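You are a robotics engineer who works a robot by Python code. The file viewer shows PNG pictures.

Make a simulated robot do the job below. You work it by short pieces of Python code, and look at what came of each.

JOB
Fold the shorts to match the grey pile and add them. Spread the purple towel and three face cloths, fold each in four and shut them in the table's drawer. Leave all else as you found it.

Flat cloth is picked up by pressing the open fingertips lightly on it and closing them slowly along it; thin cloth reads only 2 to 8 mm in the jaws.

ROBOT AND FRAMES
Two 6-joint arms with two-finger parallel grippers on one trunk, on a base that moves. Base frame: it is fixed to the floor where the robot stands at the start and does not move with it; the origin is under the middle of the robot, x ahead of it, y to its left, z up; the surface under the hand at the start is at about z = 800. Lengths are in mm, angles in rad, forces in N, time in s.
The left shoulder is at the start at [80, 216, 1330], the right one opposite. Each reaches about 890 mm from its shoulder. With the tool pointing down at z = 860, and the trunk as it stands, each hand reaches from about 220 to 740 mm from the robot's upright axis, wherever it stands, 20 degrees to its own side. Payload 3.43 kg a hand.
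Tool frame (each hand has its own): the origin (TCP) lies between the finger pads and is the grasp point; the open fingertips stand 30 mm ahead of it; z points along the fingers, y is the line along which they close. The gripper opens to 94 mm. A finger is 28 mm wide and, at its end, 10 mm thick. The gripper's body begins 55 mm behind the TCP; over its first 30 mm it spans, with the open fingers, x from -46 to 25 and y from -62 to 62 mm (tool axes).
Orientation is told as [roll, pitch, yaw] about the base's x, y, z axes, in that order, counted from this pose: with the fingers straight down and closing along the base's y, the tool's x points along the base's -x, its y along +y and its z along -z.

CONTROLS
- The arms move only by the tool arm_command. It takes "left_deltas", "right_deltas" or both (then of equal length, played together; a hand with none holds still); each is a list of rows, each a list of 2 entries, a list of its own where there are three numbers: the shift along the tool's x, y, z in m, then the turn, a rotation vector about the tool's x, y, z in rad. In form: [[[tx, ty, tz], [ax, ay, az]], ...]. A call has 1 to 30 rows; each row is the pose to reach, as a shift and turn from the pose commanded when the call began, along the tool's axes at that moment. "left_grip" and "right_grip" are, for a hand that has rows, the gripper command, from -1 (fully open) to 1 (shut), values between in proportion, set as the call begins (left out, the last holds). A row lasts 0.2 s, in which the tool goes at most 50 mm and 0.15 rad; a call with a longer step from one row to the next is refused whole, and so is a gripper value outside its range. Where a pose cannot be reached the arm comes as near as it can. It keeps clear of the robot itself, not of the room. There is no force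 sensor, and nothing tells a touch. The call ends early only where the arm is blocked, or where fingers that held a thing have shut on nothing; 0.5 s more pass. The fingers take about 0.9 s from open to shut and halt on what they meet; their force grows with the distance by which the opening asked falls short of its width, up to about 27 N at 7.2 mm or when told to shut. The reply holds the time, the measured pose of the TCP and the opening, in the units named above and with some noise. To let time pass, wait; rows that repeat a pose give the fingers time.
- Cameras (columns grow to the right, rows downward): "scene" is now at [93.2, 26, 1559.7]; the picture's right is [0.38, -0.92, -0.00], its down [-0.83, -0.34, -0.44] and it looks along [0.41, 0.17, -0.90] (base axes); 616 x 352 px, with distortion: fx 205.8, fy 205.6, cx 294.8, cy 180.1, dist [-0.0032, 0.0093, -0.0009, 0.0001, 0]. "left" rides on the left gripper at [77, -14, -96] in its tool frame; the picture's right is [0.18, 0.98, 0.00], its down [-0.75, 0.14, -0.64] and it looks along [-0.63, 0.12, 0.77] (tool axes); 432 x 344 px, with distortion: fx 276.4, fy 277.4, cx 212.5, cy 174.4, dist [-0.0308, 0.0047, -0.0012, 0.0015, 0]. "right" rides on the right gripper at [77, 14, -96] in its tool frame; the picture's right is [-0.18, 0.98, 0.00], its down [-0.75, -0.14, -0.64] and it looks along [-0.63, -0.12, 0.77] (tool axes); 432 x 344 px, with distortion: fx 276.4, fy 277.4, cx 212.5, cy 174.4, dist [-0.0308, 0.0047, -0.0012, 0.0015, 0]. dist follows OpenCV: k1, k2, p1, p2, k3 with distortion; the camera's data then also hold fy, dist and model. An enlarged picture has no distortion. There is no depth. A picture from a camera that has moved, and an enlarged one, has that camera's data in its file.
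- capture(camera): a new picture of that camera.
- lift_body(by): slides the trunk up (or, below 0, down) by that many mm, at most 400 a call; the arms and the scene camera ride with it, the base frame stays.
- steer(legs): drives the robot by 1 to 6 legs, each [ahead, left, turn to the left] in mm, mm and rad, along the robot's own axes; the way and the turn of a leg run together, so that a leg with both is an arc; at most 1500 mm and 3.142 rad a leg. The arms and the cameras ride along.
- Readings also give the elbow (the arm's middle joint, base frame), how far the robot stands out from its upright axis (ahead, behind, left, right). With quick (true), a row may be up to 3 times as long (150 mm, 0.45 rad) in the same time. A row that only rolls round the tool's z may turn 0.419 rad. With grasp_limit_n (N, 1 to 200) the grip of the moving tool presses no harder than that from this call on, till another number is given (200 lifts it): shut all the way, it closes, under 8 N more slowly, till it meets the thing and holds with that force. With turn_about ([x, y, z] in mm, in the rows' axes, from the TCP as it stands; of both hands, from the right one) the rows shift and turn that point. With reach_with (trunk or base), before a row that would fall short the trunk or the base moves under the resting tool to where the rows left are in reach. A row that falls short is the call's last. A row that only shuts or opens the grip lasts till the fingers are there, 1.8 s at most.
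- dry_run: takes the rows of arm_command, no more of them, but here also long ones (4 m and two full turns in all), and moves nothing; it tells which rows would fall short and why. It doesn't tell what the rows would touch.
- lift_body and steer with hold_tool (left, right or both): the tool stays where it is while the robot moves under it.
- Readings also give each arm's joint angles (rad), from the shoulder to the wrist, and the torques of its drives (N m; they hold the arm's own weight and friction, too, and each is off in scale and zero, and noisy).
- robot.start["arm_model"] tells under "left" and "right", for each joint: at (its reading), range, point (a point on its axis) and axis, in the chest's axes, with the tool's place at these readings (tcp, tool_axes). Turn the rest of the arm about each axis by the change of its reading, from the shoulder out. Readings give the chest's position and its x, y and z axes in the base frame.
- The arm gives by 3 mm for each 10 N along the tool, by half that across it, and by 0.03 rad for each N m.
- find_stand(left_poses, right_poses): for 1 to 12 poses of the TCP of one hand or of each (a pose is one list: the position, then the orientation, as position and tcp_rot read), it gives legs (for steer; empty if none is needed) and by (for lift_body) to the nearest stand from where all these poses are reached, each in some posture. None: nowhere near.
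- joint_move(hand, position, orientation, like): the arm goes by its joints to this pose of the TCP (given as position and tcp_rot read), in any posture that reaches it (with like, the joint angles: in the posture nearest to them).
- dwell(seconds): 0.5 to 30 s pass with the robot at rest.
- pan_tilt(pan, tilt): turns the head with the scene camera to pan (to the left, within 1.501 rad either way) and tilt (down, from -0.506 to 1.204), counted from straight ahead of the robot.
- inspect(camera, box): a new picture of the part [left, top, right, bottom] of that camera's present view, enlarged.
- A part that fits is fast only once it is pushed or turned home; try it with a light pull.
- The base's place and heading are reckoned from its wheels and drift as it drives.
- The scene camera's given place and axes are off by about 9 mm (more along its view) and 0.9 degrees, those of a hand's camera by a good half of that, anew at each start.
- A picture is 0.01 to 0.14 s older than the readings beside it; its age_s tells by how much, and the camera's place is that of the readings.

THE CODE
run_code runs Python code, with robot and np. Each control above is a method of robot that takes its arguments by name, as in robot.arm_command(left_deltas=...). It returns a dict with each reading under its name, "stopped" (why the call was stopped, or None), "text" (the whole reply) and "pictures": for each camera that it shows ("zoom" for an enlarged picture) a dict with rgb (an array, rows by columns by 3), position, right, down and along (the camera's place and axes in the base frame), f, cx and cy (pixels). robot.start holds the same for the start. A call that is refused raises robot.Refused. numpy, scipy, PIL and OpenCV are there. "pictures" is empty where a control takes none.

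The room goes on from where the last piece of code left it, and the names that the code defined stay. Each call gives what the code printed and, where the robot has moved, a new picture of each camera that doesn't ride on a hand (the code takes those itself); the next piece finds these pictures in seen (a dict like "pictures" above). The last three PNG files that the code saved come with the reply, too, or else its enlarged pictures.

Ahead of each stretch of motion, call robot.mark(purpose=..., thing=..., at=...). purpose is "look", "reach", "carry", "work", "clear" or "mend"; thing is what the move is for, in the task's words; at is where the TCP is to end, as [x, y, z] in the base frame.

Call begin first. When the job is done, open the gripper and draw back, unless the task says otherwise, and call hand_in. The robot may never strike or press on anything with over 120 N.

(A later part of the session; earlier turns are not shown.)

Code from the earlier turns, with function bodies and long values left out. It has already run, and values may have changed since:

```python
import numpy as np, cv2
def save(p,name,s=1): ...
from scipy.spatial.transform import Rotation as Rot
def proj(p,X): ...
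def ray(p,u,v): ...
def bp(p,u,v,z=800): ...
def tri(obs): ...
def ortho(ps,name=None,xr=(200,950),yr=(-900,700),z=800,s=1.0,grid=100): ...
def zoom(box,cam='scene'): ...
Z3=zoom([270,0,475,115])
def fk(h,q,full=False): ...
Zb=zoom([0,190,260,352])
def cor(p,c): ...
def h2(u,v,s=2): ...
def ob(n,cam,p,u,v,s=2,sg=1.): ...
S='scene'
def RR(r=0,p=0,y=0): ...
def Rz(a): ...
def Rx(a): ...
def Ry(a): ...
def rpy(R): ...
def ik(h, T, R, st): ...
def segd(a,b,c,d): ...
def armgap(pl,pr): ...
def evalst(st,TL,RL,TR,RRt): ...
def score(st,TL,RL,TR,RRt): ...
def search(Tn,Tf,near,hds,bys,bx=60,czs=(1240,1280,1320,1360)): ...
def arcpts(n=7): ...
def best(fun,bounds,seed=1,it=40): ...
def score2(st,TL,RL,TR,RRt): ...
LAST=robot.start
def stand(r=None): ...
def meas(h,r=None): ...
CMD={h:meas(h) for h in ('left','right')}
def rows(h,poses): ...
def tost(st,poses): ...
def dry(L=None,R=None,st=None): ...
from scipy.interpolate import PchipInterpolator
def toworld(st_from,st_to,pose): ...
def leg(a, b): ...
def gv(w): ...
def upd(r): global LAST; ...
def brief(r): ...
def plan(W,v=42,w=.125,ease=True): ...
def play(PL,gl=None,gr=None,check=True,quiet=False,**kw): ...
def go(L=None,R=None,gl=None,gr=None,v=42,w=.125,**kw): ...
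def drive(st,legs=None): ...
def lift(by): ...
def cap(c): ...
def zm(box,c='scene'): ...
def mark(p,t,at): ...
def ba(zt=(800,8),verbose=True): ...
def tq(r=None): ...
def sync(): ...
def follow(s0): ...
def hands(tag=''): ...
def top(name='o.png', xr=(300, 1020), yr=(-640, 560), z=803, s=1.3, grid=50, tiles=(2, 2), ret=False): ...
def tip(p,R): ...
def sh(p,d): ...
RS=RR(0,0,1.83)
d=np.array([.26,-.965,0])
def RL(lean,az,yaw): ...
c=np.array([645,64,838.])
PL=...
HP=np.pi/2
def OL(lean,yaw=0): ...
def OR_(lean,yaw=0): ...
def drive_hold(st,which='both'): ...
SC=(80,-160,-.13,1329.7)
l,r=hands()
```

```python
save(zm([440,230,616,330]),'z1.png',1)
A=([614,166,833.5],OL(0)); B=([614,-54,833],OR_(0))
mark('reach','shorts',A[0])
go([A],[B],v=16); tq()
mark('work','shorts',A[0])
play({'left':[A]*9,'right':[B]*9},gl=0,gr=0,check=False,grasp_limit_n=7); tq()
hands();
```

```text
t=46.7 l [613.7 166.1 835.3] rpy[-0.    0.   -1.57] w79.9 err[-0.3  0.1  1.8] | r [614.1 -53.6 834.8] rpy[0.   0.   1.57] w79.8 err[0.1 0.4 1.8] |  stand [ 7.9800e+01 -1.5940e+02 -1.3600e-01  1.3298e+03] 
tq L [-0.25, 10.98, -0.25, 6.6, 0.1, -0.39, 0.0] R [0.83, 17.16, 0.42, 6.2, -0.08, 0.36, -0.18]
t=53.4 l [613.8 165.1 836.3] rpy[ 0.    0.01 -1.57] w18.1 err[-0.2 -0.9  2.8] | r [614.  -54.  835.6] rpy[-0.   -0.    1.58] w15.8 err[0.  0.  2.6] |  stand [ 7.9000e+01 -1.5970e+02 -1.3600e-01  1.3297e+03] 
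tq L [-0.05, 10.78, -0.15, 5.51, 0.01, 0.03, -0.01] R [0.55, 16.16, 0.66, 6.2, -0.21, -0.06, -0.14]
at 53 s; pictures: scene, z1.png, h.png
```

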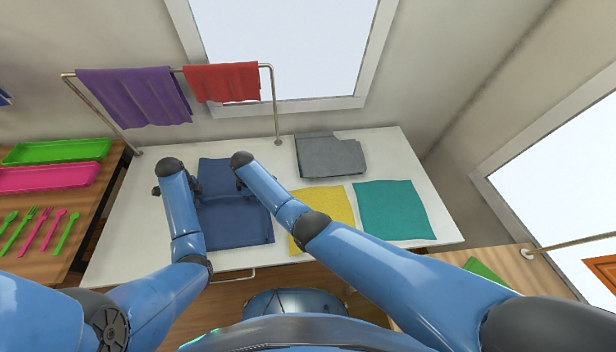

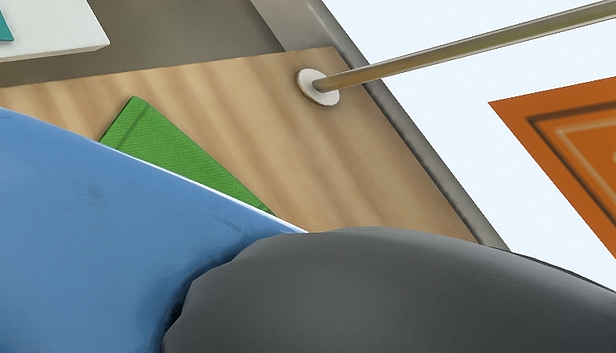

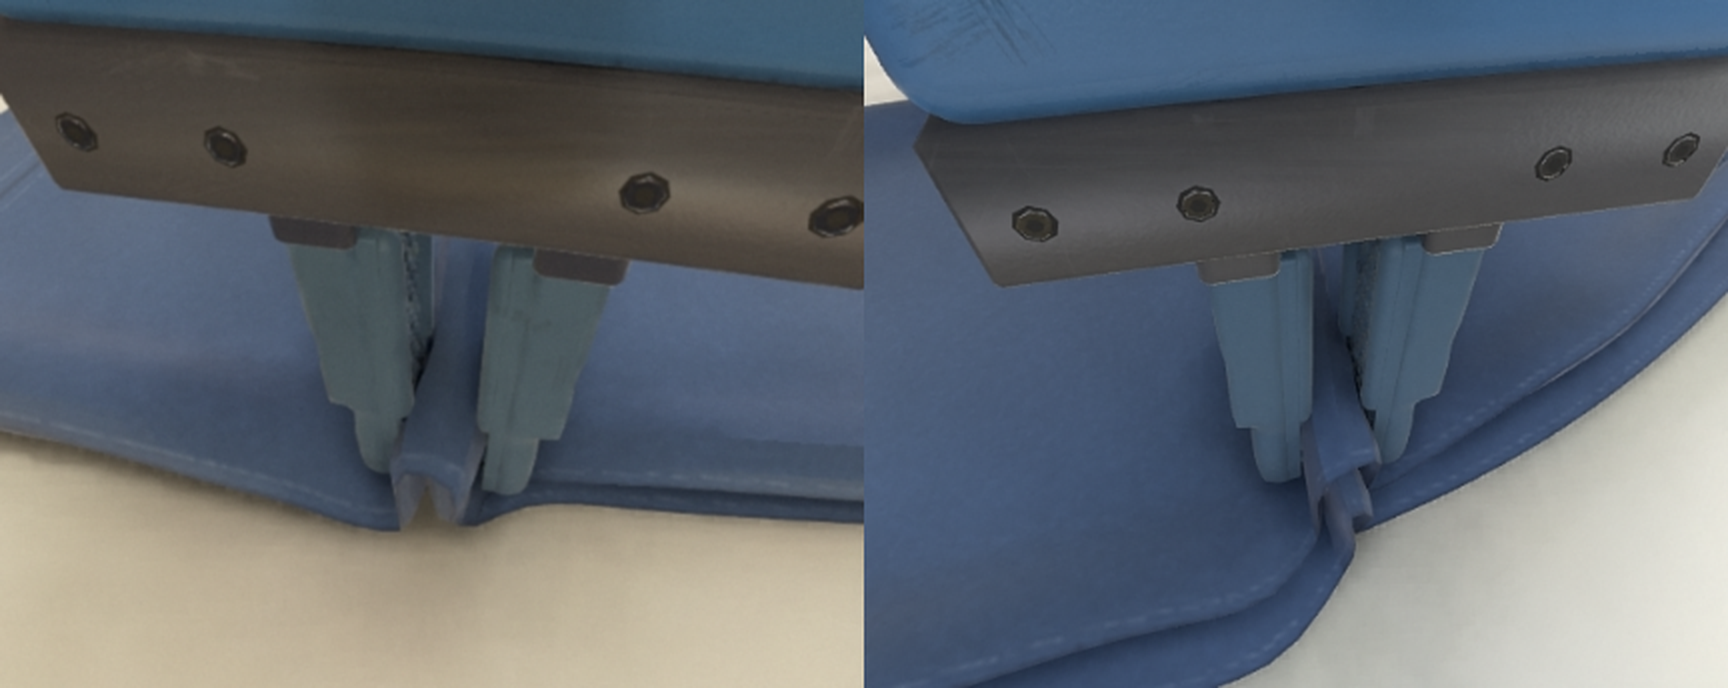

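```python
def pair(x,y,z,lean,dy=-220,yl=0,yr=0): return tip([x,y,z],OL(lean,yl)),tip([x,y+dy,z],OR_(lean,yr))
W=[pair(614,166,830,0),pair(618,160,960,.45),pair(650,90,1075,.85),pair(740,-200,1085,1.0,yl=-.05),pair(880,-278,1085,1.15,yl=-.1,yr=-.05)]
mark('carry','shorts',W[-1][0][0])
go([w[0] for w in W],[w[1] for w in W],gl=0,gr=0,v=36,grasp_limit_n=200)
hands(); save(zm([240,70,420,220]),'z1.png',2)
```

```text
t=59.2 l [ 854.4 -274.8 1096.9] rpy[ 1.14  0.   -1.67] w8.3 err[0.7 0.6 0.1] | r [ 853.2 -496.9 1096.4] rpy[-1.15  0.    1.52] w10.4 err[-0.4 -0.2 -0.4] |  stand [ 8.0700e+01 -1.5950e+02 -1.3600e-01  1.3297e+03]
at 60 s; pictures: scene, h.png, z1.png
```

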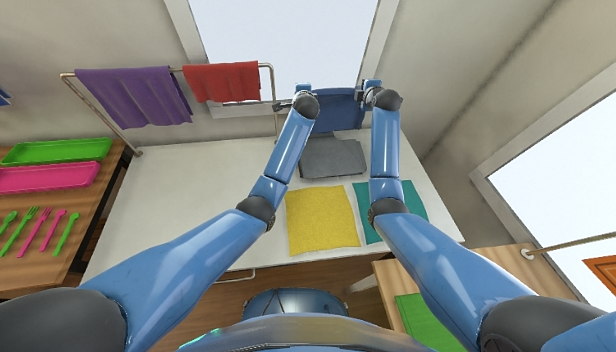

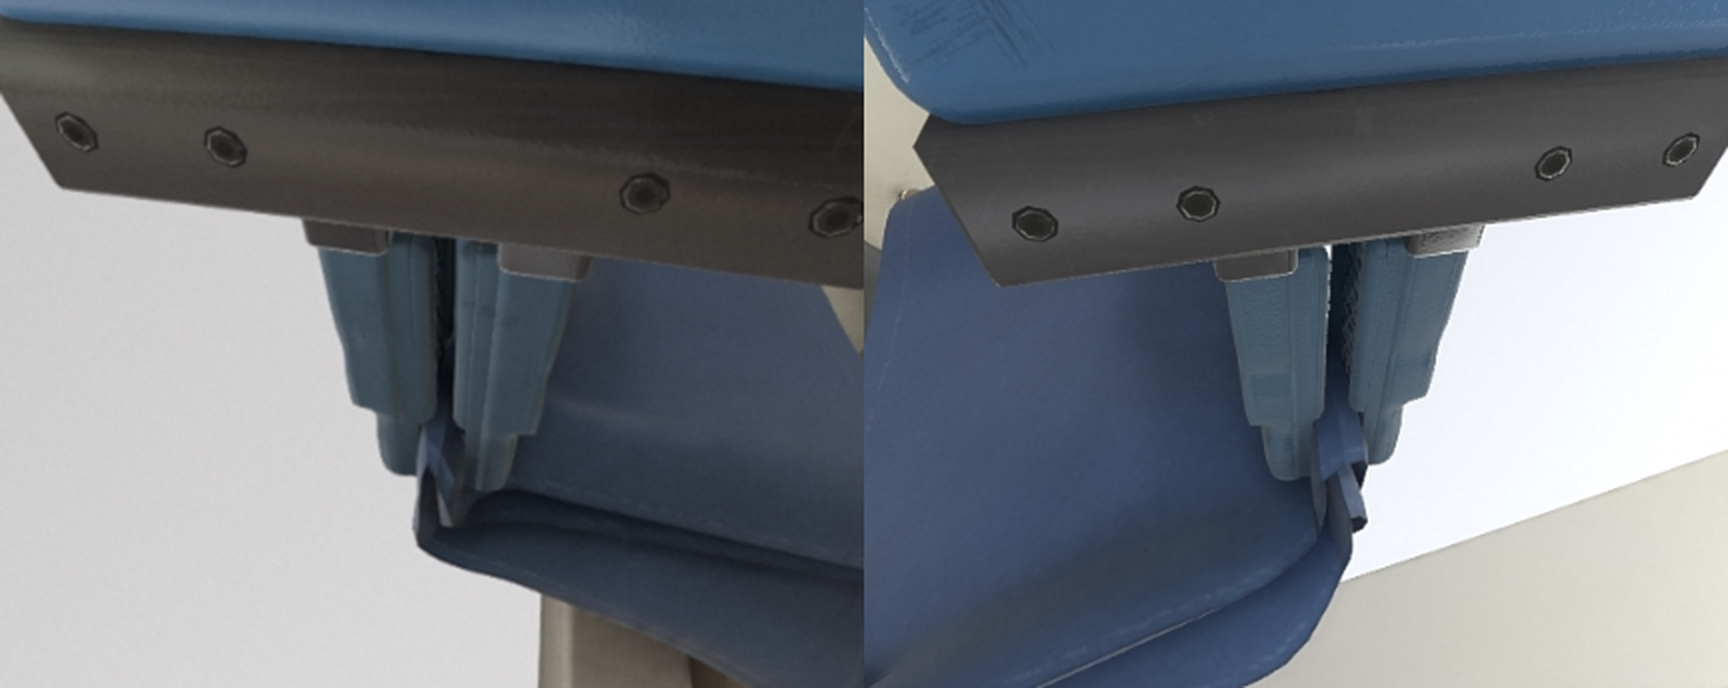

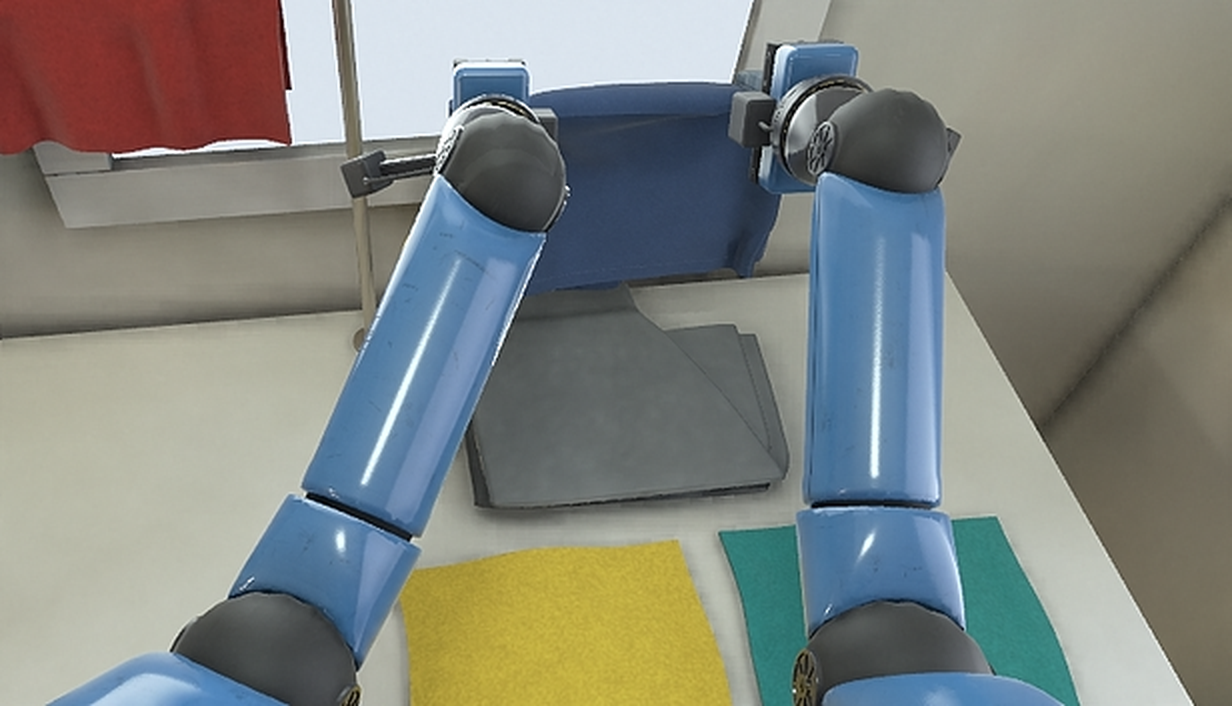

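```python
W=[pair(944,-280,1066,1.2,yl=-.1,yr=-.05),pair(915,-280,1030,1.2,yl=-.08,yr=-.04),pair(830,-280,938,1.12,yl=-.04),pair(748,-280,858,1.05),pair(722,-280,840,1.05)]
mark('carry','shorts',W[-1][0][0])
go([w[0] for w in W],[w[1] for w in W],v=24); tq()
hands(); top(xr=(550,1020),yr=(-700,-100),z=828,s=2,tiles=(1,1))
```

```text
t=64.3 l [ 696.5 -279.4  858.4] rpy[ 1.06 -0.   -1.57] w8.5 err[-0.3  0.6  4. ] | r [ 696.  -500.1  858.8] rpy[-1.07  0.    1.57] w9.9 err[-0.8 -0.1  4.4] |  stand [ 7.9000e+01 -1.5850e+02 -1.3600e-01  1.3299e+03] 
tq L [0.19, 10.26, -0.1, 4.57, 0.09, -0.62, -0.04] R [1.46, 8.24, 0.04, 5.78, -0.47, -0.03, -0.22]
at 65 s; pictures: scene, h.png, o.png
```

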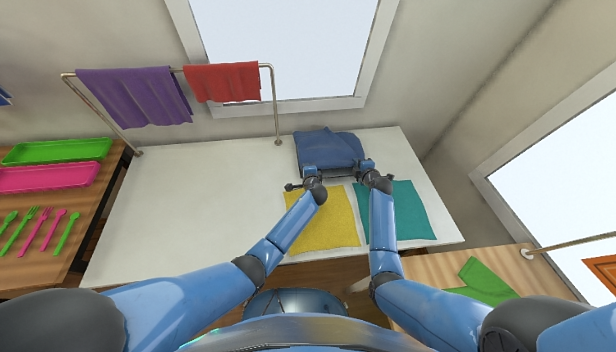

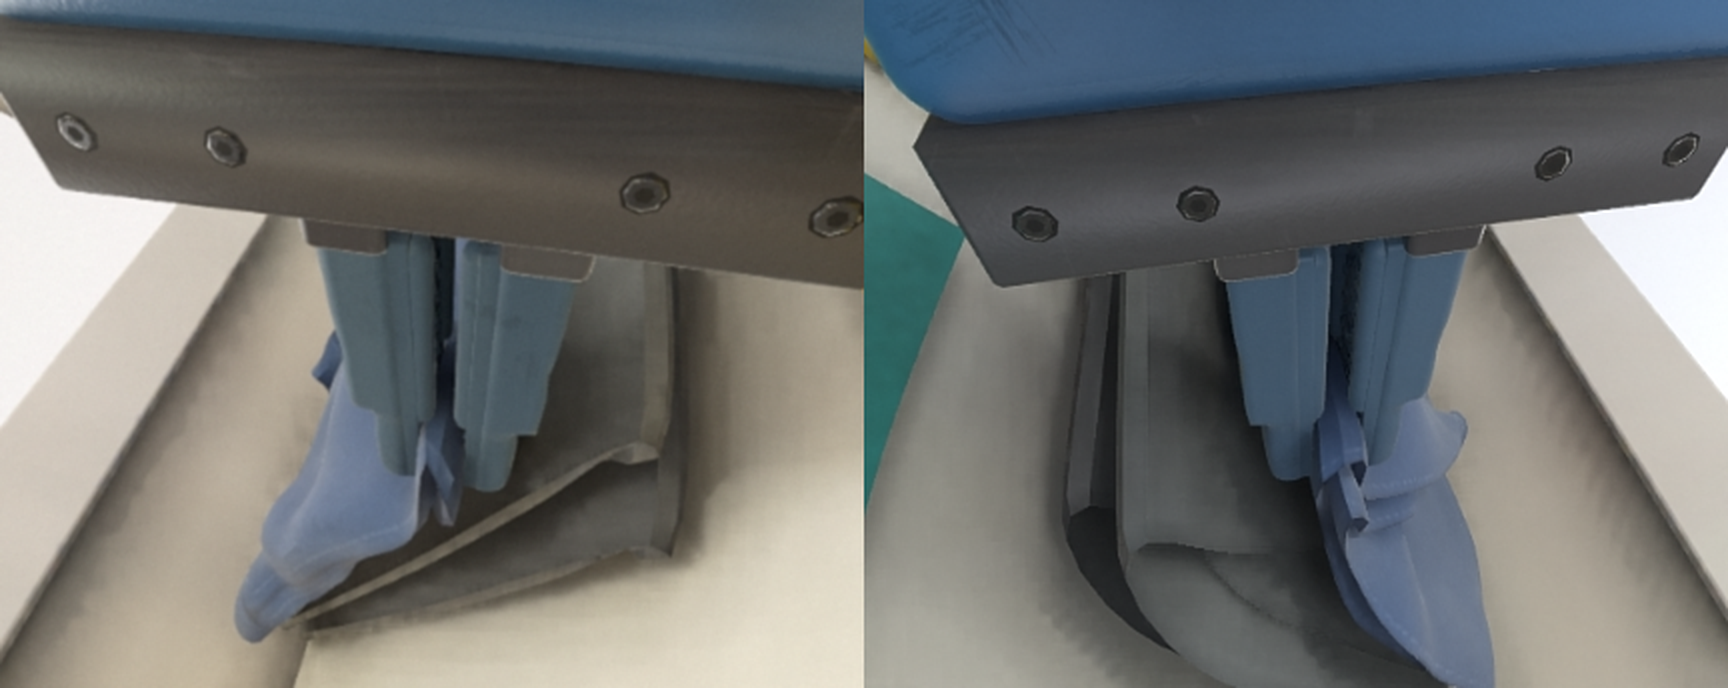

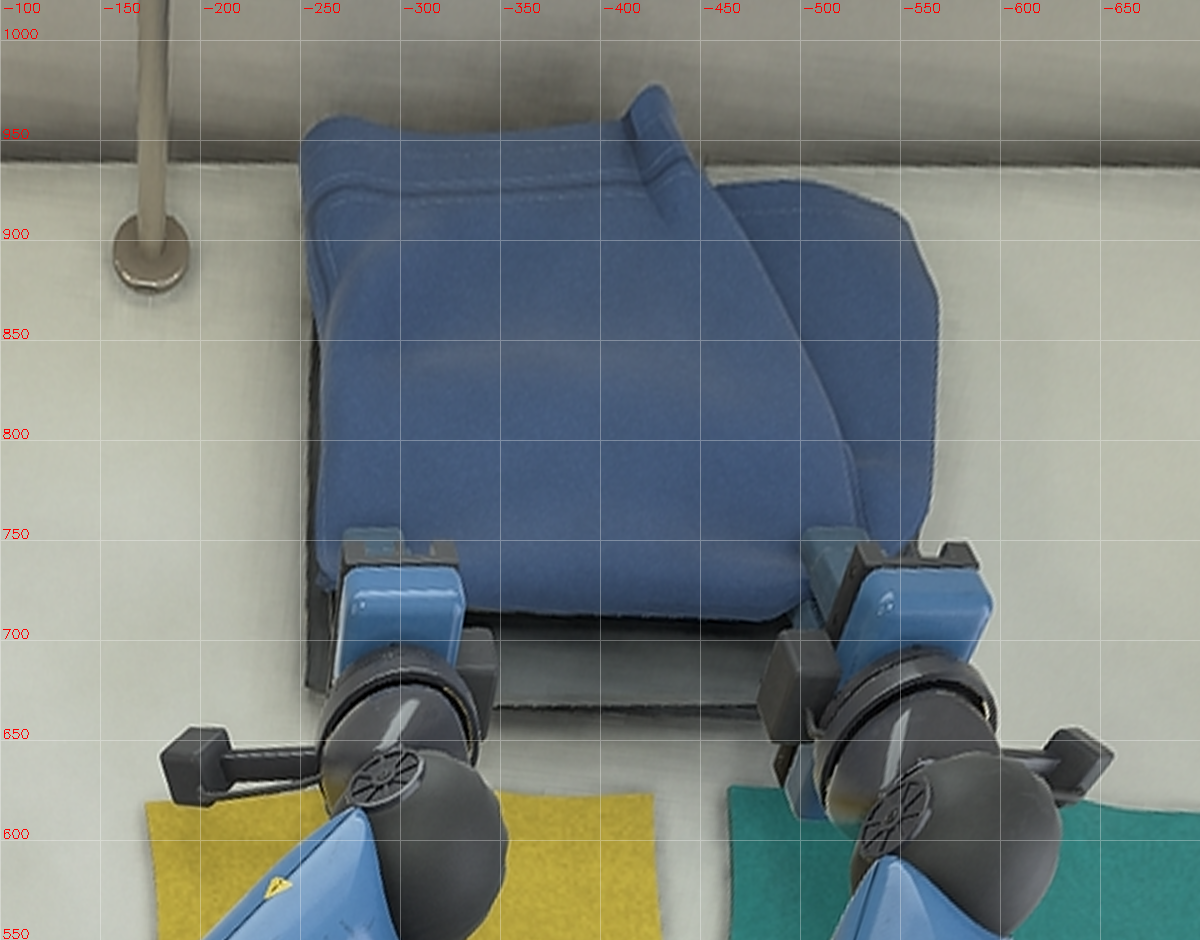

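```python
W=[pair(714,-281,847,1.08),pair(697,-281,847,1.1)]
mark('carry','shorts',W[-1][0][0])
go([w[0] for w in W],[w[1] for w in W],v=12); tq()
top(xr=(550,1020),yr=(-700,-100),z=835,s=2,tiles=(1,1))
```

```text
t=66.0 l [ 672.1 -280.5  860.5] rpy[ 1.1   0.   -1.57] w8.3 err[0.9 0.5 0.3] | r [ 670.7 -501.1  860. ] rpy[-1.1   0.01  1.57] w10.4 err[-0.5 -0.1 -0.2] |  stand [ 8.0600e+01 -1.5940e+02 -1.3600e-01  1.3296e+03] 
tq L [0.23, 13.44, -0.25, 7.92, -0.84, -0.1, 0.01] R [1.61, 11.0, 0.26, 8.4, 0.12, 1.3, -0.16]
at 66 s; pictures: scene, o.png
```

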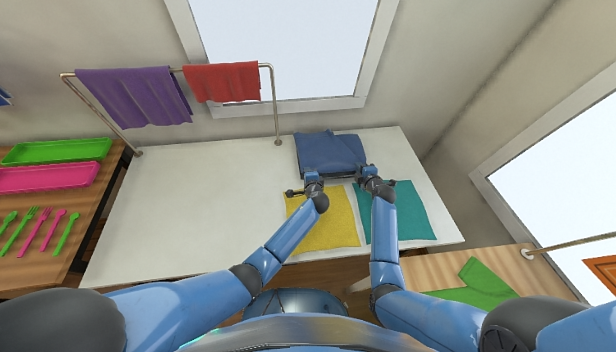

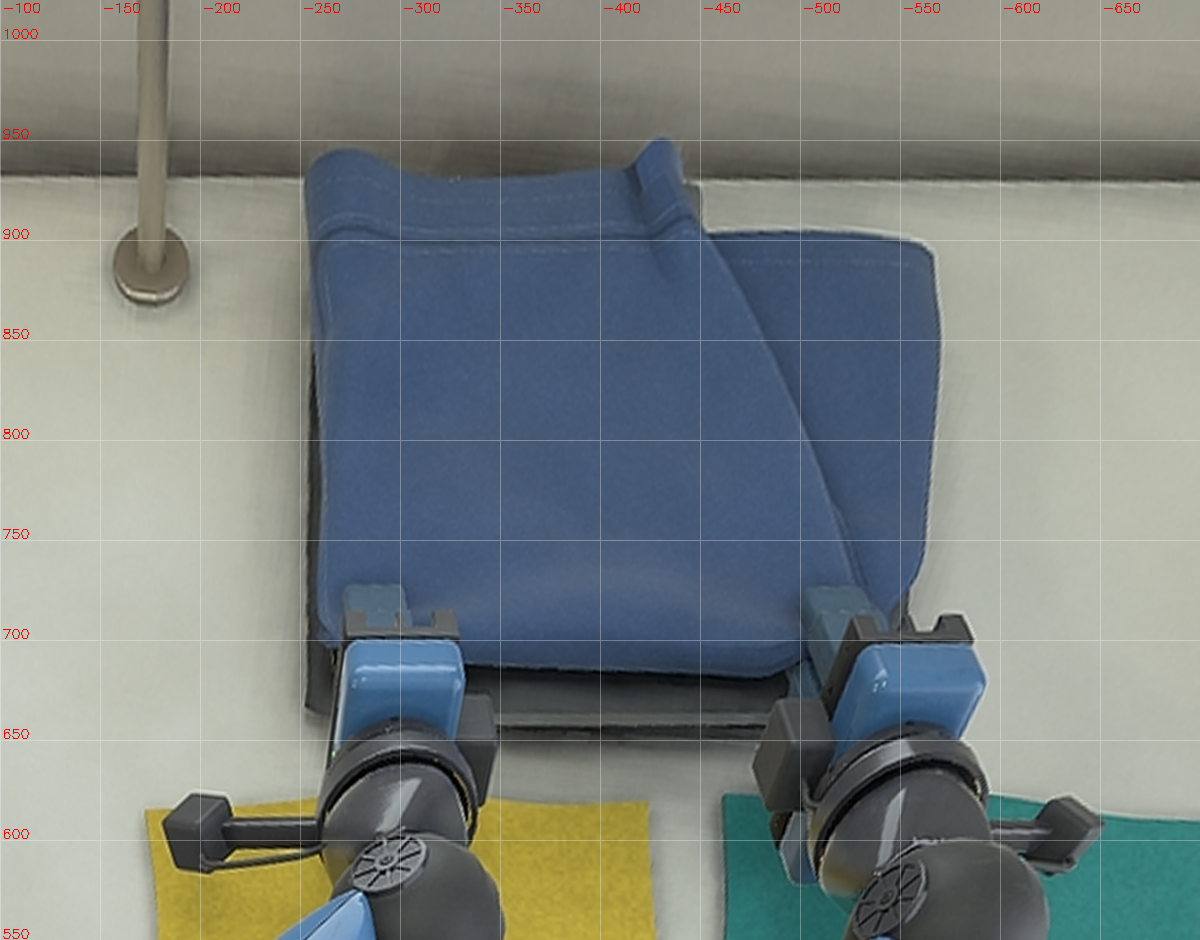

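```python
W=[pair(697,-281,849,1.1),pair(696,-281,853,1.1),pair(690,-281,855,1.1),pair(672,-281,858,1.1),pair(650,-281,866,1.1),pair(630,-281,890,1.1),pair(622,-281,915,1.1)]
mark('clear','shorts',W[-1][0][0])
play({'left':[w[0] for w in W],'right':[w[1] for w in W]},gl=26,gr=26)
top(xr=(550,1020),yr=(-700,-100),z=840,s=2,tiles=(1,1))
ZR1=zm([55,55,290,165]); save(ZR1,'z1.png',2)
hands();
```

```text
t=68.7 l [ 596.4 -281.5  928.3] rpy[ 1.1   0.   -1.57] w26.3 err[ 0.2 -0.5  0.1] | r [ 595.4 -501.9  927.7] rpy[-1.1  -0.    1.57] w26.3 err[-0.8 -0.9 -0.5] |  stand [ 8.0300e+01 -1.5940e+02 -1.3600e-01  1.3297e+03]
at 69 s; pictures: scene, o.png, z1.png, h.png
```

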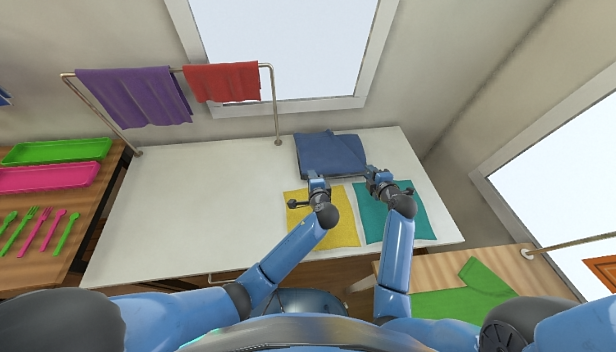

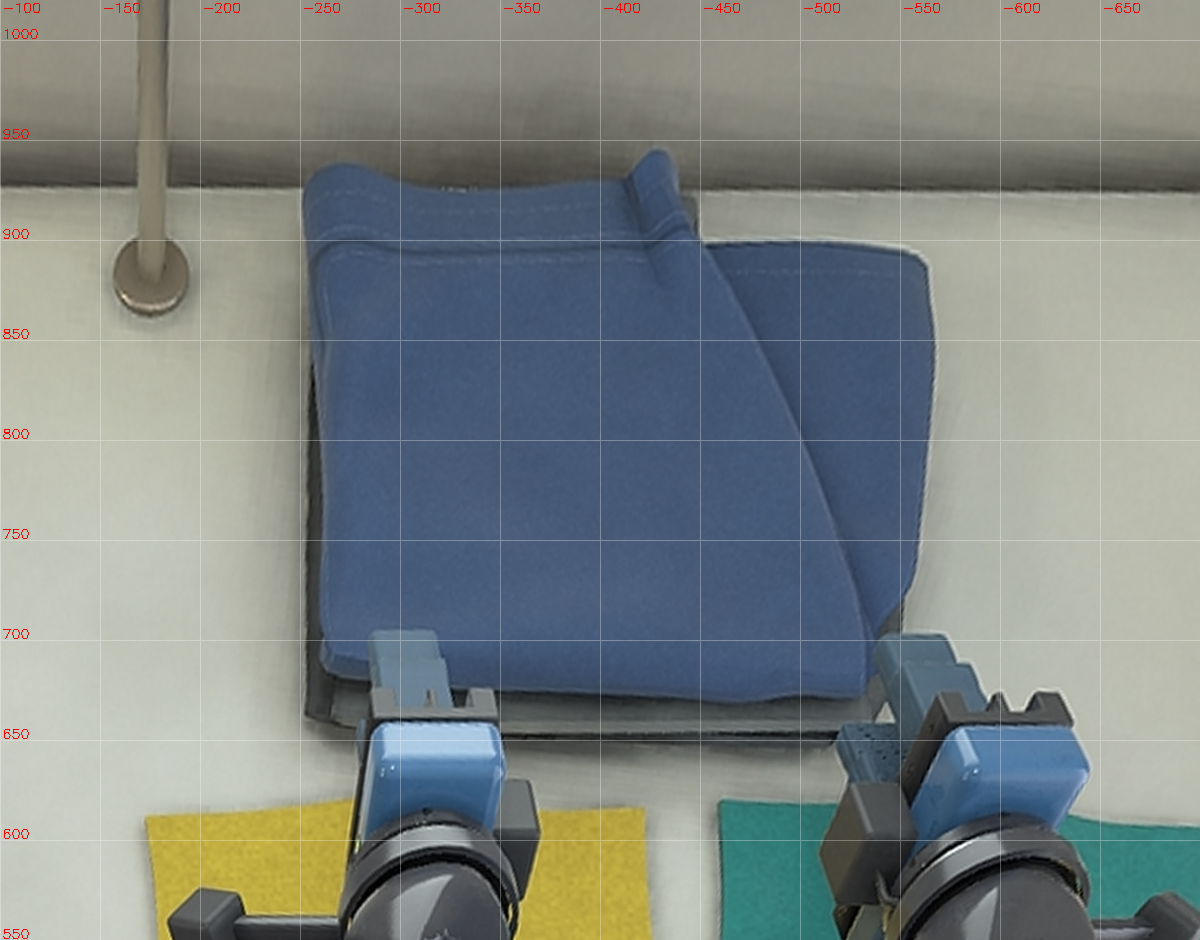

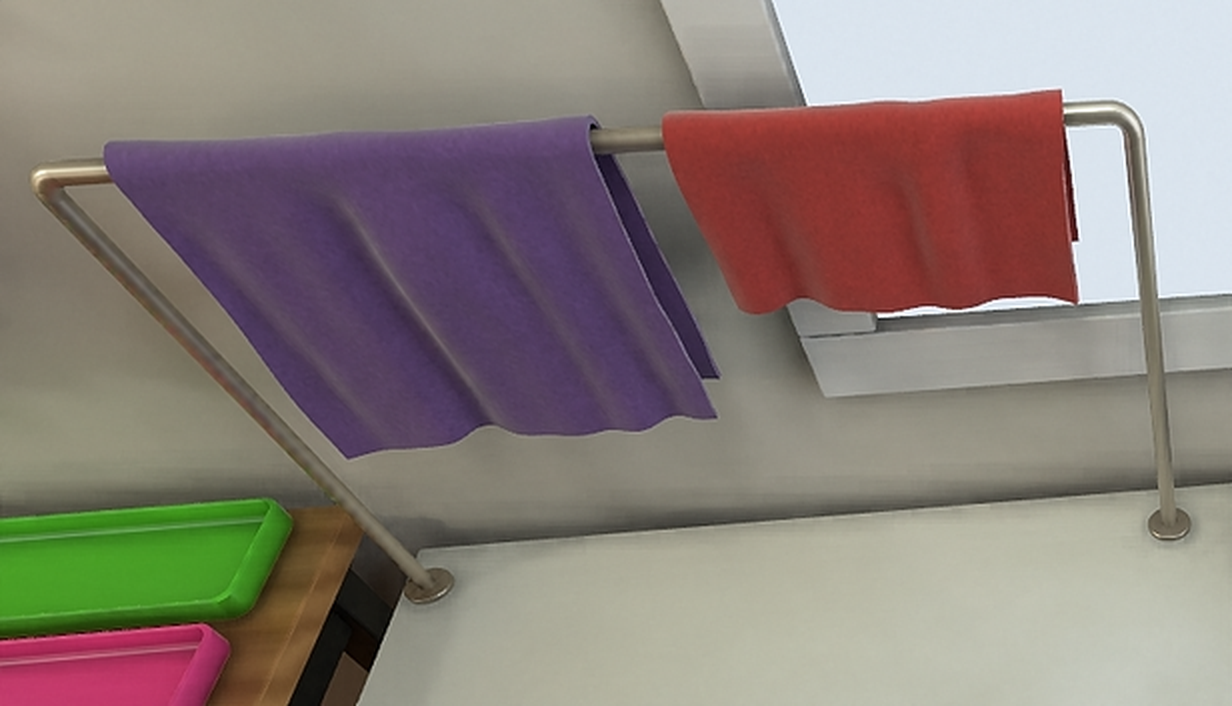

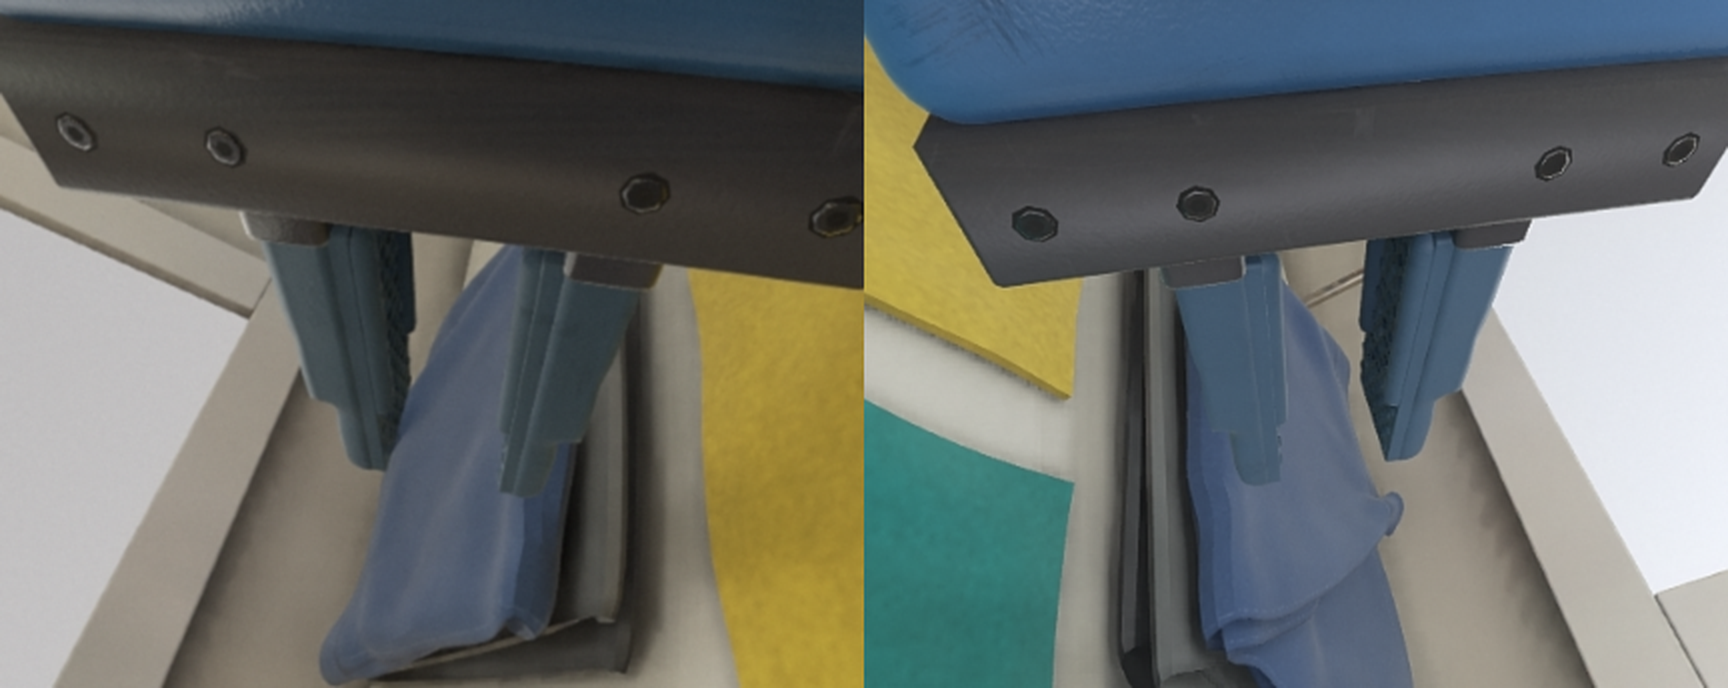

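```python
z3=cor(Z3,S); zb=cor(Zb,S)
F={'pFL':((71,365),(348,458)),'pFR':((429,448),(717,418)),'pBR':((452,406),(720,378)),'pTR':((536,64),(592,118)),'rFL':((541,337),(745,311)),'rFR':((921,456),(1078,303)),'rTL':((620,86),(665,115)),'rTR':((1098,185),(1060,91)),'footL':((41,522),(429,584)),'cornerR':((1160,232),(1128,112))}
for k,(a,b) in F.items():
    X,e=tri([(z3,*h2(*a)),(ZR1,*h2(*b))]); print(k,X.round(),e, 'at x=905', [ (p['position']+ray(p,*h2(*c))*(905-p['position'][0])/ray(p,*h2(*c))[0]).round() for p,c in ((z3,a),(ZR1,b))])
def atx(p,u,v,x):
    d=ray(p,u,v); return p['position']+d*(x-p['position'][0])/d[0]
print('rBR',atx(ZR1,*h2(1078,241),928).round(),'pBR',atx(ZR1,*h2(720,378),928).round())
save(zm([310,120,350,150]),'z1.png',1)
```

```text
pFL [901. 443. 967.] [array([-0. , -0.7]), array([0.4, 0.6])] at x=905 [array([905., 445., 963.]), array([905., 446., 965.])]
pFR [911. 169. 970.] [array([ 0. , -0.2]), array([0.1, 0.1])] at x=905 [array([905., 168., 974.]), array([905., 166., 976.])]
pBR [938. 164. 986.] [array([ 0. , -0.3]), array([0.1, 0.2])] at x=905 [array([ 905.,  158., 1008.]), array([ 905.,  149., 1012.])]
pTR [ 935.  160. 1190.] [array([-0.,  0.]), array([-0., -0.])] at x=905 [array([ 905.,  156., 1203.]), array([ 905.,  147., 1205.])]
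rFL [ 919.  115. 1058.] [array([-0. ,  0.1]), array([-0.1, -0.1])] at x=905 [array([ 905.,  114., 1066.]), array([ 905.,  110., 1067.])]
rFR [ 904. -124. 1054.] [array([ 0.1, -0.5]), array([0.2, 0.4])] at x=905 [array([ 905., -125., 1053.]), array([ 905., -124., 1054.])]
rTL [ 923.  111. 1194.] [array([ 0.1, -1. ]), array([0.4, 0.7])] at x=905 [array([ 905.,  110., 1201.]), array([ 905.,  105., 1204.])]
rTR [ 921. -133. 1195.] [array([ 0.2, -0.7]), array([0.2, 0.5])] at x=905 [array([ 905., -130., 1202.]), array([ 905., -133., 1204.])]
footL [929. 496. 795.] [array([-0.1, -0.9]), array([0.5, 0.7])] at x=905 [array([905., 482., 815.]), array([905., 474., 821.])]
cornerR [ 930. -174. 1176.] [array([-0.2,  0.7]), array([-0.2, -0.5])] at x=905 [array([ 905., -168., 1188.]), array([ 905., -174., 1189.])]
rBR [ 928. -129. 1088.] pBR [928. 159. 995.]
at 69 s; pictures: z1.png
```

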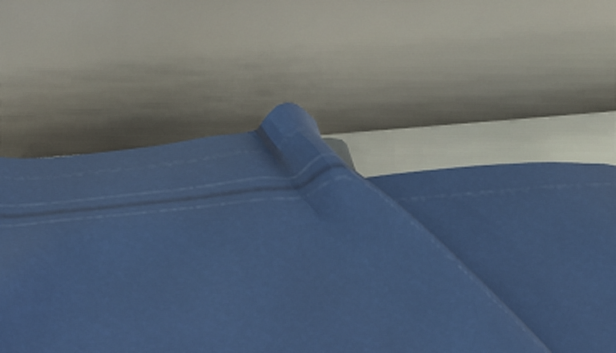

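```python
def pr(x,yc,z,lean,half): return tip([x,yc+half,z],OL(lean)),tip([x,yc-half,z],OR_(lean))
def show(st,W,d=True):
    for a,b in W: print('   ',(a[0]+29*a[1][:,2]).round(),np.round(evalst(st,*a,*b) or 0,2).tolist())
    if d: print(dry([w[0] for w in W],[w[1] for w in W],st)[:260])
for cz in (1270,):
    st=(75,-5,0,cz); print('red',st)
    show(st,[pr(870,-5,1020,2.06,103),pr(905,-5,1075,2.06,103),pr(720,-5,1290,1.7,108),pr(810,-5,1070,1.4,108),pr(580,-5,822,.9,108),pr(685,-5,803,0,108)])
    st=(75,302,0,cz); print('purple',st)
    show(st,[pr(860,302,945,2.03,122),pr(905,302,988,2.03,122),pr(780,302,1200,1.9,125),pr(660,302,1440,1.9,128),pr(870,302,1235,1.5,128),pr(485,302,822,.75,128),pr(683,302,803,0,128)])
    for st,yc in (((40,-160,-.2,cz),-312),((80,-165,-.5,cz),-600),((80,-165,-.7,cz),-600)):
        print('flat',st); show(st,[pr(505,yc,830,0,115),pr(505,yc,803,0,115)])
```

```text
red (75, -5, 0, 1270)
    [ 870.   98. 1020.] [0.06, 0.06, 50.63, 50.63, 76.0, 970.41]
    [ 905.   98. 1075.] [0.1, 0.1, 50.42, 50.42, 76.0, 993.3]
    [ 720.  103. 1290.] [0.27, 0.27, 333.59, 333.59, 86.0, 972.47]
    [ 810.  103. 1070.] [0.7, 0.7, 217.43, 217.43, 86.0, 944.91]
    [580. 103. 822.] [0.46, 0.46, 281.84, 281.84, 86.0, 909.2]
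    [685. 103. 803.] [0.15, 0.15, 94.79, 94.79, 86.0, 984.22]
right hand would fall short: row 1, 2 (row 1: the arm can't take that pose from this posture; short by 116.0 mm and 0.384 rad; another posture of the arm reaches the last pose; with reach_with the robot looks for a place from which the rows are in reach)
purple (75, 302, 0, 1270)
    [860. 424. 945.] [-0.04, -0.04, 22.03, 22.03, 114.0, 975.33]
    [905. 424. 988.] [-0.06, -0.06, 13.32, 13.32, 114.0, 1009.29]
    [ 780.  427. 1200.] [0.59, 0.59, 245.15, 245.15, 120.0, 939.51]
    [ 660.  430. 1440.] [0.14, 0.14, 372.23, 372.23, 126.0, 1044.79]
    [ 870.  430. 1235.] [0.8, 0.8, 193.8, 193.8, 126.0, 1022.26]
    [485. 430. 822.] [0.23, 0.23, 347.1, 347.1, 126.0, 926.41]
    [683. 430. 803.] [0.14, 0.14, 99.93, 99.93, 126.0, 980.4]
left hand would fall short: row 1, 2 (row 1: joint 4 at its end (1 is at the shoulder); short by 5.0 mm and 0.017 rad; another posture of the arm reaches the last pose; with reach_with the robot looks for a place from which the rows are in reach)
right hand wo
flat (40, -160, -0.2, 1270)
    [ 505. -197.  830.] [-0.12, -0.1, 220.41, 205.72, 100.0, 928.21]
    [ 505. -197.  803.] [-0.04, -0.02, 207.8, 193.48, 100.0, 924.73]
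left hand would fall short: row 1, 2 (row 1: joint 5 at its end (1 is at the shoulder); short by 16.0 mm and 0.14 rad; the last pose is in reach with the trunk moved by 50.0 mm; with reach_with the robot looks for a place from which the rows are in reach)
righ
flat (80, -165, -0.5, 1270)
    [ 505. -485.  830.] [0.07, 0.13, 111.55, 86.73, 75.69, 983.34]
    [ 505. -485.  803.] [0.14, 0.2, 101.29, 76.89, 75.91, 979.41]
every row is in reach
flat (80, -165, -0.7, 1270)
    [ 505. -485.  830.] [-0.02, 0.25, 153.75, 46.14, 78.95, 957.51]
    [ 505. -485.  803.] [0.06, 0.34, 142.68, 36.92, 78.79, 953.36]
every row is in reach
at 69 s; pictures: scene
```

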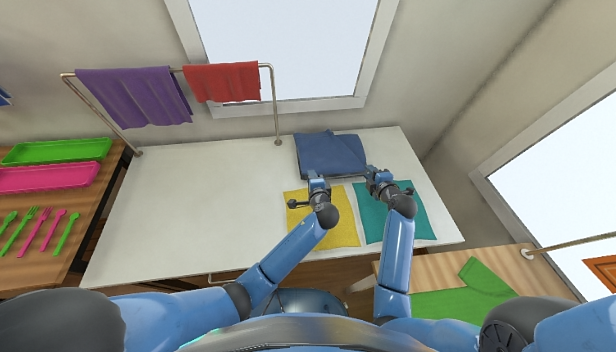

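```python
def shoulder(h,st=None):
    st=st or stand(); return np.array([st[0],st[1],st[3]])+Rz(st[2])@[79.7,215.6*(1 if h=='left' else -1),0]
def planar(h,p,lean,k=1.,st=None):
    d=np.array(p,float)-shoulder(h,st); az=np.arctan2(d[1],d[0])*k
    return tip(p,(OL if h=='left' else OR_)(lean,az))
def plan_planar(W,v=40,w=.12,st=None,start=None):
    # W: {hand:[(x,y,z,lean,k),...]} tips; first entry is the present pose
    hs=list(W); A={h:np.array(W[h],float) for h in hs}
    sc=np.array([v,v,v,w,.6])
    dt=np.max([np.maximum(np.linalg.norm(np.diff(A[h][:,:3],axis=0),axis=1)/v,np.abs(np.diff(A[h][:,3]))/w) for h in hs],0)+1e-3
    t=np.r_[0,np.cumsum(dt)]; td=np.linspace(0,t[-1],300); f={h:PchipInterpolator(t,A[h]) for h in hs}
    c=np.zeros(299)
    for h in hs:
        ps=[planar(h,a[:3],a[3],a[4],st) for a in f[h](td)]; p=np.array([x[0] for x in ps]); q=Rot.from_matrix(np.array([x[1] for x in ps]))
        c=np.maximum(c,np.maximum(np.linalg.norm(np.diff(p,axis=0),axis=1)/v,(q[1:]*q[:-1].inv()).magnitude()/w))
    s=np.r_[0,np.cumsum(c+1e-9)]; N=int(np.ceil(s[-1]+1)); wt=np.ones(N); wt[0]=wt[-1]=.5
    tt=np.clip(np.interp(np.cumsum(wt)/wt.sum()*s[-1],s,td),0,t[-1])
    return {h:[planar(h,a[:3],a[3],a[4],st) for a in f[h](tt)] for h in hs}
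def sym(rowsW): # (x,yc,half,z,lean,k)
    return {'left':[(x,yc+hf,z,l,k) for x,yc,hf,z,l,k in rowsW],'right':[(x,yc-hf,z,l,k) for x,yc,hf,z,l,k in rowsW]}
def dryP(PL,st=None):
    N=len(next(iter(PL.values()))); k=max(1,int(np.ceil(N/30))); idx=list(range(N-1,-1,-k))[::-1]
    return dry(*[[PL[h][i] for i in idx] if h in PL else None for h in ('left','right')],st)
st=(115,-5,0,1329.7)
print(dryP(plan_planar(sym([(650,-5,103,900,1.0,1),(870,-5,103,1020,2.0,1),(905,-5,103,1075,2.06,1),(740,-5,108,1290,1.7,1),(810,-5,108,1070,1.4,1),(590,-5,108,822,.9,0)]),st=st),st)[:300])
st=(115,302,0,1329.7)
print(dryP(plan_planar(sym([(650,302,122,900,1.0,1),(860,302,122,945,1.98,1),(905,302,122,988,1.98,1),(790,302,125,1200,1.9,1),(690,302,128,1480,1.9,1),(870,302,128,1235,1.5,1),(490,302,128,822,.7,0)]),st=st),st)[:300])
st=(0,0,0,1329.7)
for x in (220,190,160,130,100,70):
    print(x,dry([([450,250,900],RR(0,-.3,0)),([300,100,740],RR(-1.4,0,0)),([x,10,730],RR(-1.4,0,0))],[([500,-400,900],RR(0,-.3,0))]*3,st)[:150])
```

```text
every row is in reach
every row is in reach
220 every row is in reach
190 every row is in reach
160 left hand would fall short: row 3 (row 3: the arm would meet the robot's body; short by 21.0 mm and 0.0 rad; no clear posture reaches the last pose fr
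130 left hand would fall short: row 3 (row 3: the arm would meet the robot's body; short by 26.0 mm and 0.0 rad; no clear posture reaches the last pose fr
100 left hand would fall short: row 3 (row 3: the arm would meet the robot's body; short by 29.0 mm and 0.0 rad; no clear posture reaches the last pose fr
70 left hand would fall short: row 3 (row 3: the arm would meet the robot's body; short by 131.0 mm and 0.0 rad; no clear posture reaches the last pose f
at 69 s; pictures: scene
```

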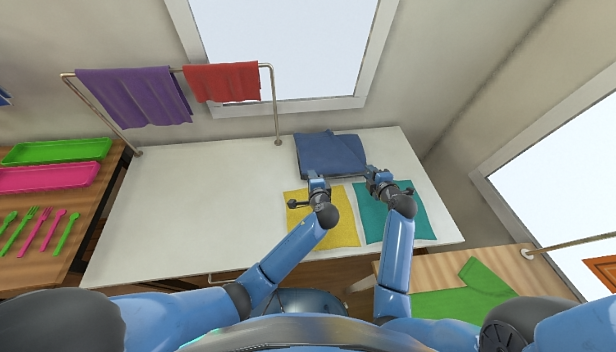

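```python
mark('reach','red face cloth',[668,-52,928])
drive((115,-5,0,1329.7))
top(xr=(550,1020),yr=(-700,200),z=842,s=1.6,tiles=(1,2))
ZR2=zm([190,50,350,150]); save(ZR2,'z1.png',2)
```

```text
t=70.7 l [641.9 -53.7 928.2] rpy[ 1.1   0.   -1.43] w26.3 err[ 0.3 -0.6  0. ] | r [ 672.5 -271.7  928.1] rpy[-1.1   0.    1.71] w26.3 err[-0.4 -0.8 -0.1] |  stand [ 1.1370e+02 -6.1000e+00  6.0000e-03  1.3297e+03]
at 71 s; pictures: scene, o.png, z1.png
```

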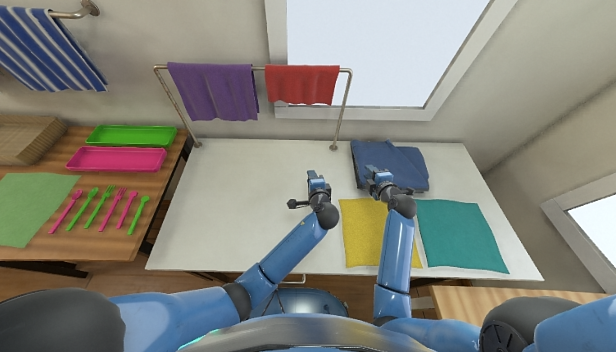

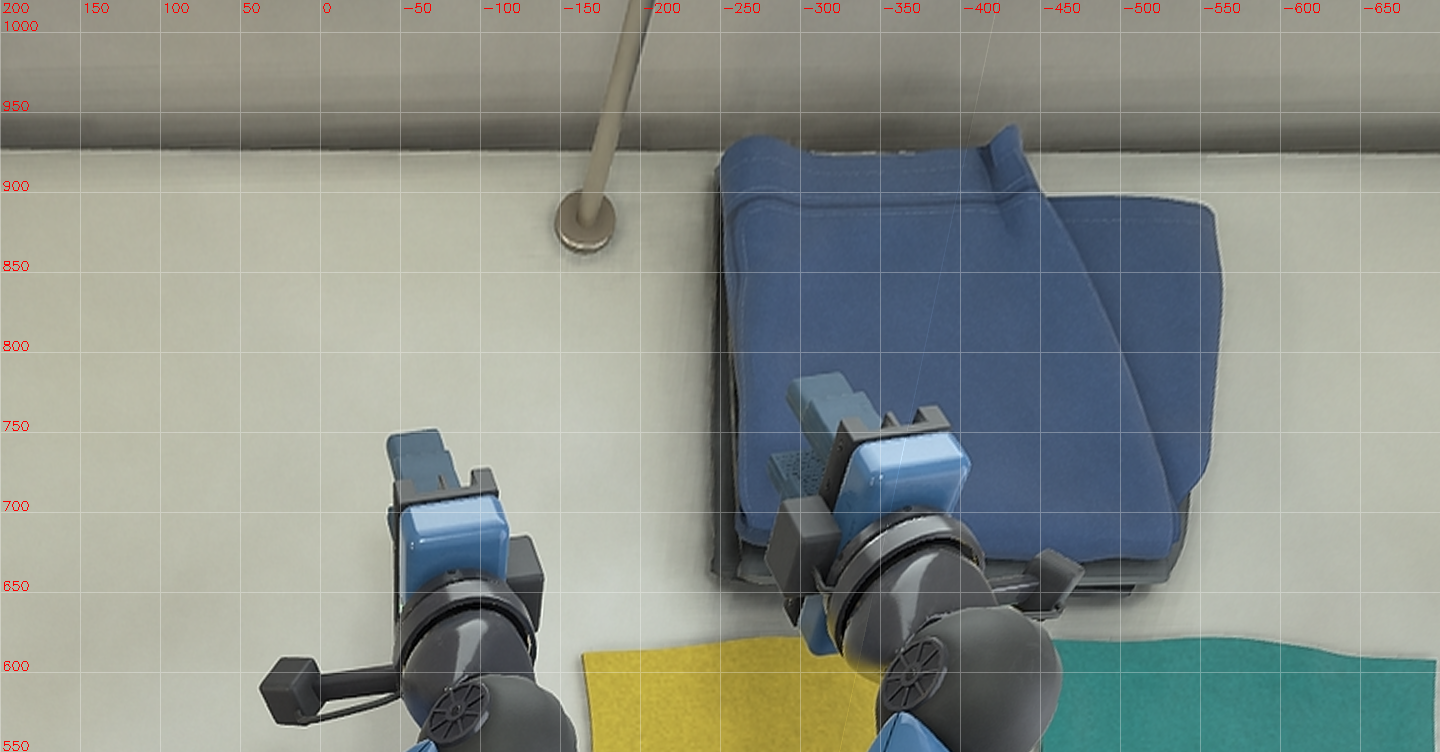

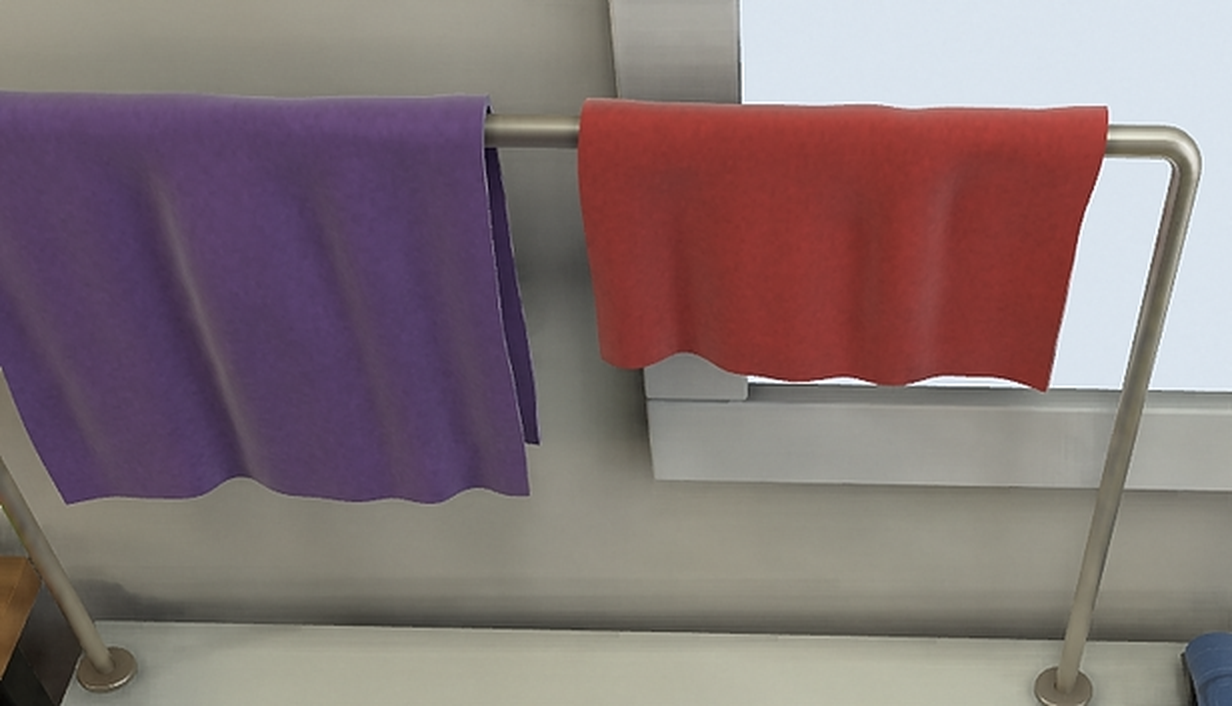

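```python
for u,v in [(601,356),(630,368),(685,352),(790,381),(985,376),(1020,382),(1047,391)]: print(bp(ZR2,*h2(u,v),1064).round())
Rb=OR_(.85,-.25)
mark('work','shorts',tip([917,-480,863],Rb)[0])
go(R=[tip([850,-350,905],OR_(.9,-.15)),tip([917,-388,868],Rb),tip([917,-400,863.5],Rb),tip([917,-440,863],Rb),tip([917,-475,862],Rb),tip([905,-485,900],Rb)],v=24)
top(xr=(620,1020),yr=(-650,-150),z=842,s=2,tiles=(1,1)); hands();
```

```text
[ 914.  117. 1064.]
[ 904.  100. 1064.]
[ 918.   71. 1064.]
[ 895.   14. 1064.]
[ 902.  -90. 1064.]
[ 897. -109. 1064.]
[ 890. -123. 1064.]
t=75.5 l [641.9 -54.8 928.2] rpy[ 1.1   0.   -1.43] w26.3 err[ 0.3 -1.7  0. ] | r [ 884.  -480.5  919. ] rpy[-0.85  0.01  1.32] w26.3 err[ 0.1 -0.9 -0.1] |  stand [ 1.1380e+02 -7.3000e+00  6.0000e-03  1.3297e+03]
at 76 s; pictures: scene, o.png, h.png
```

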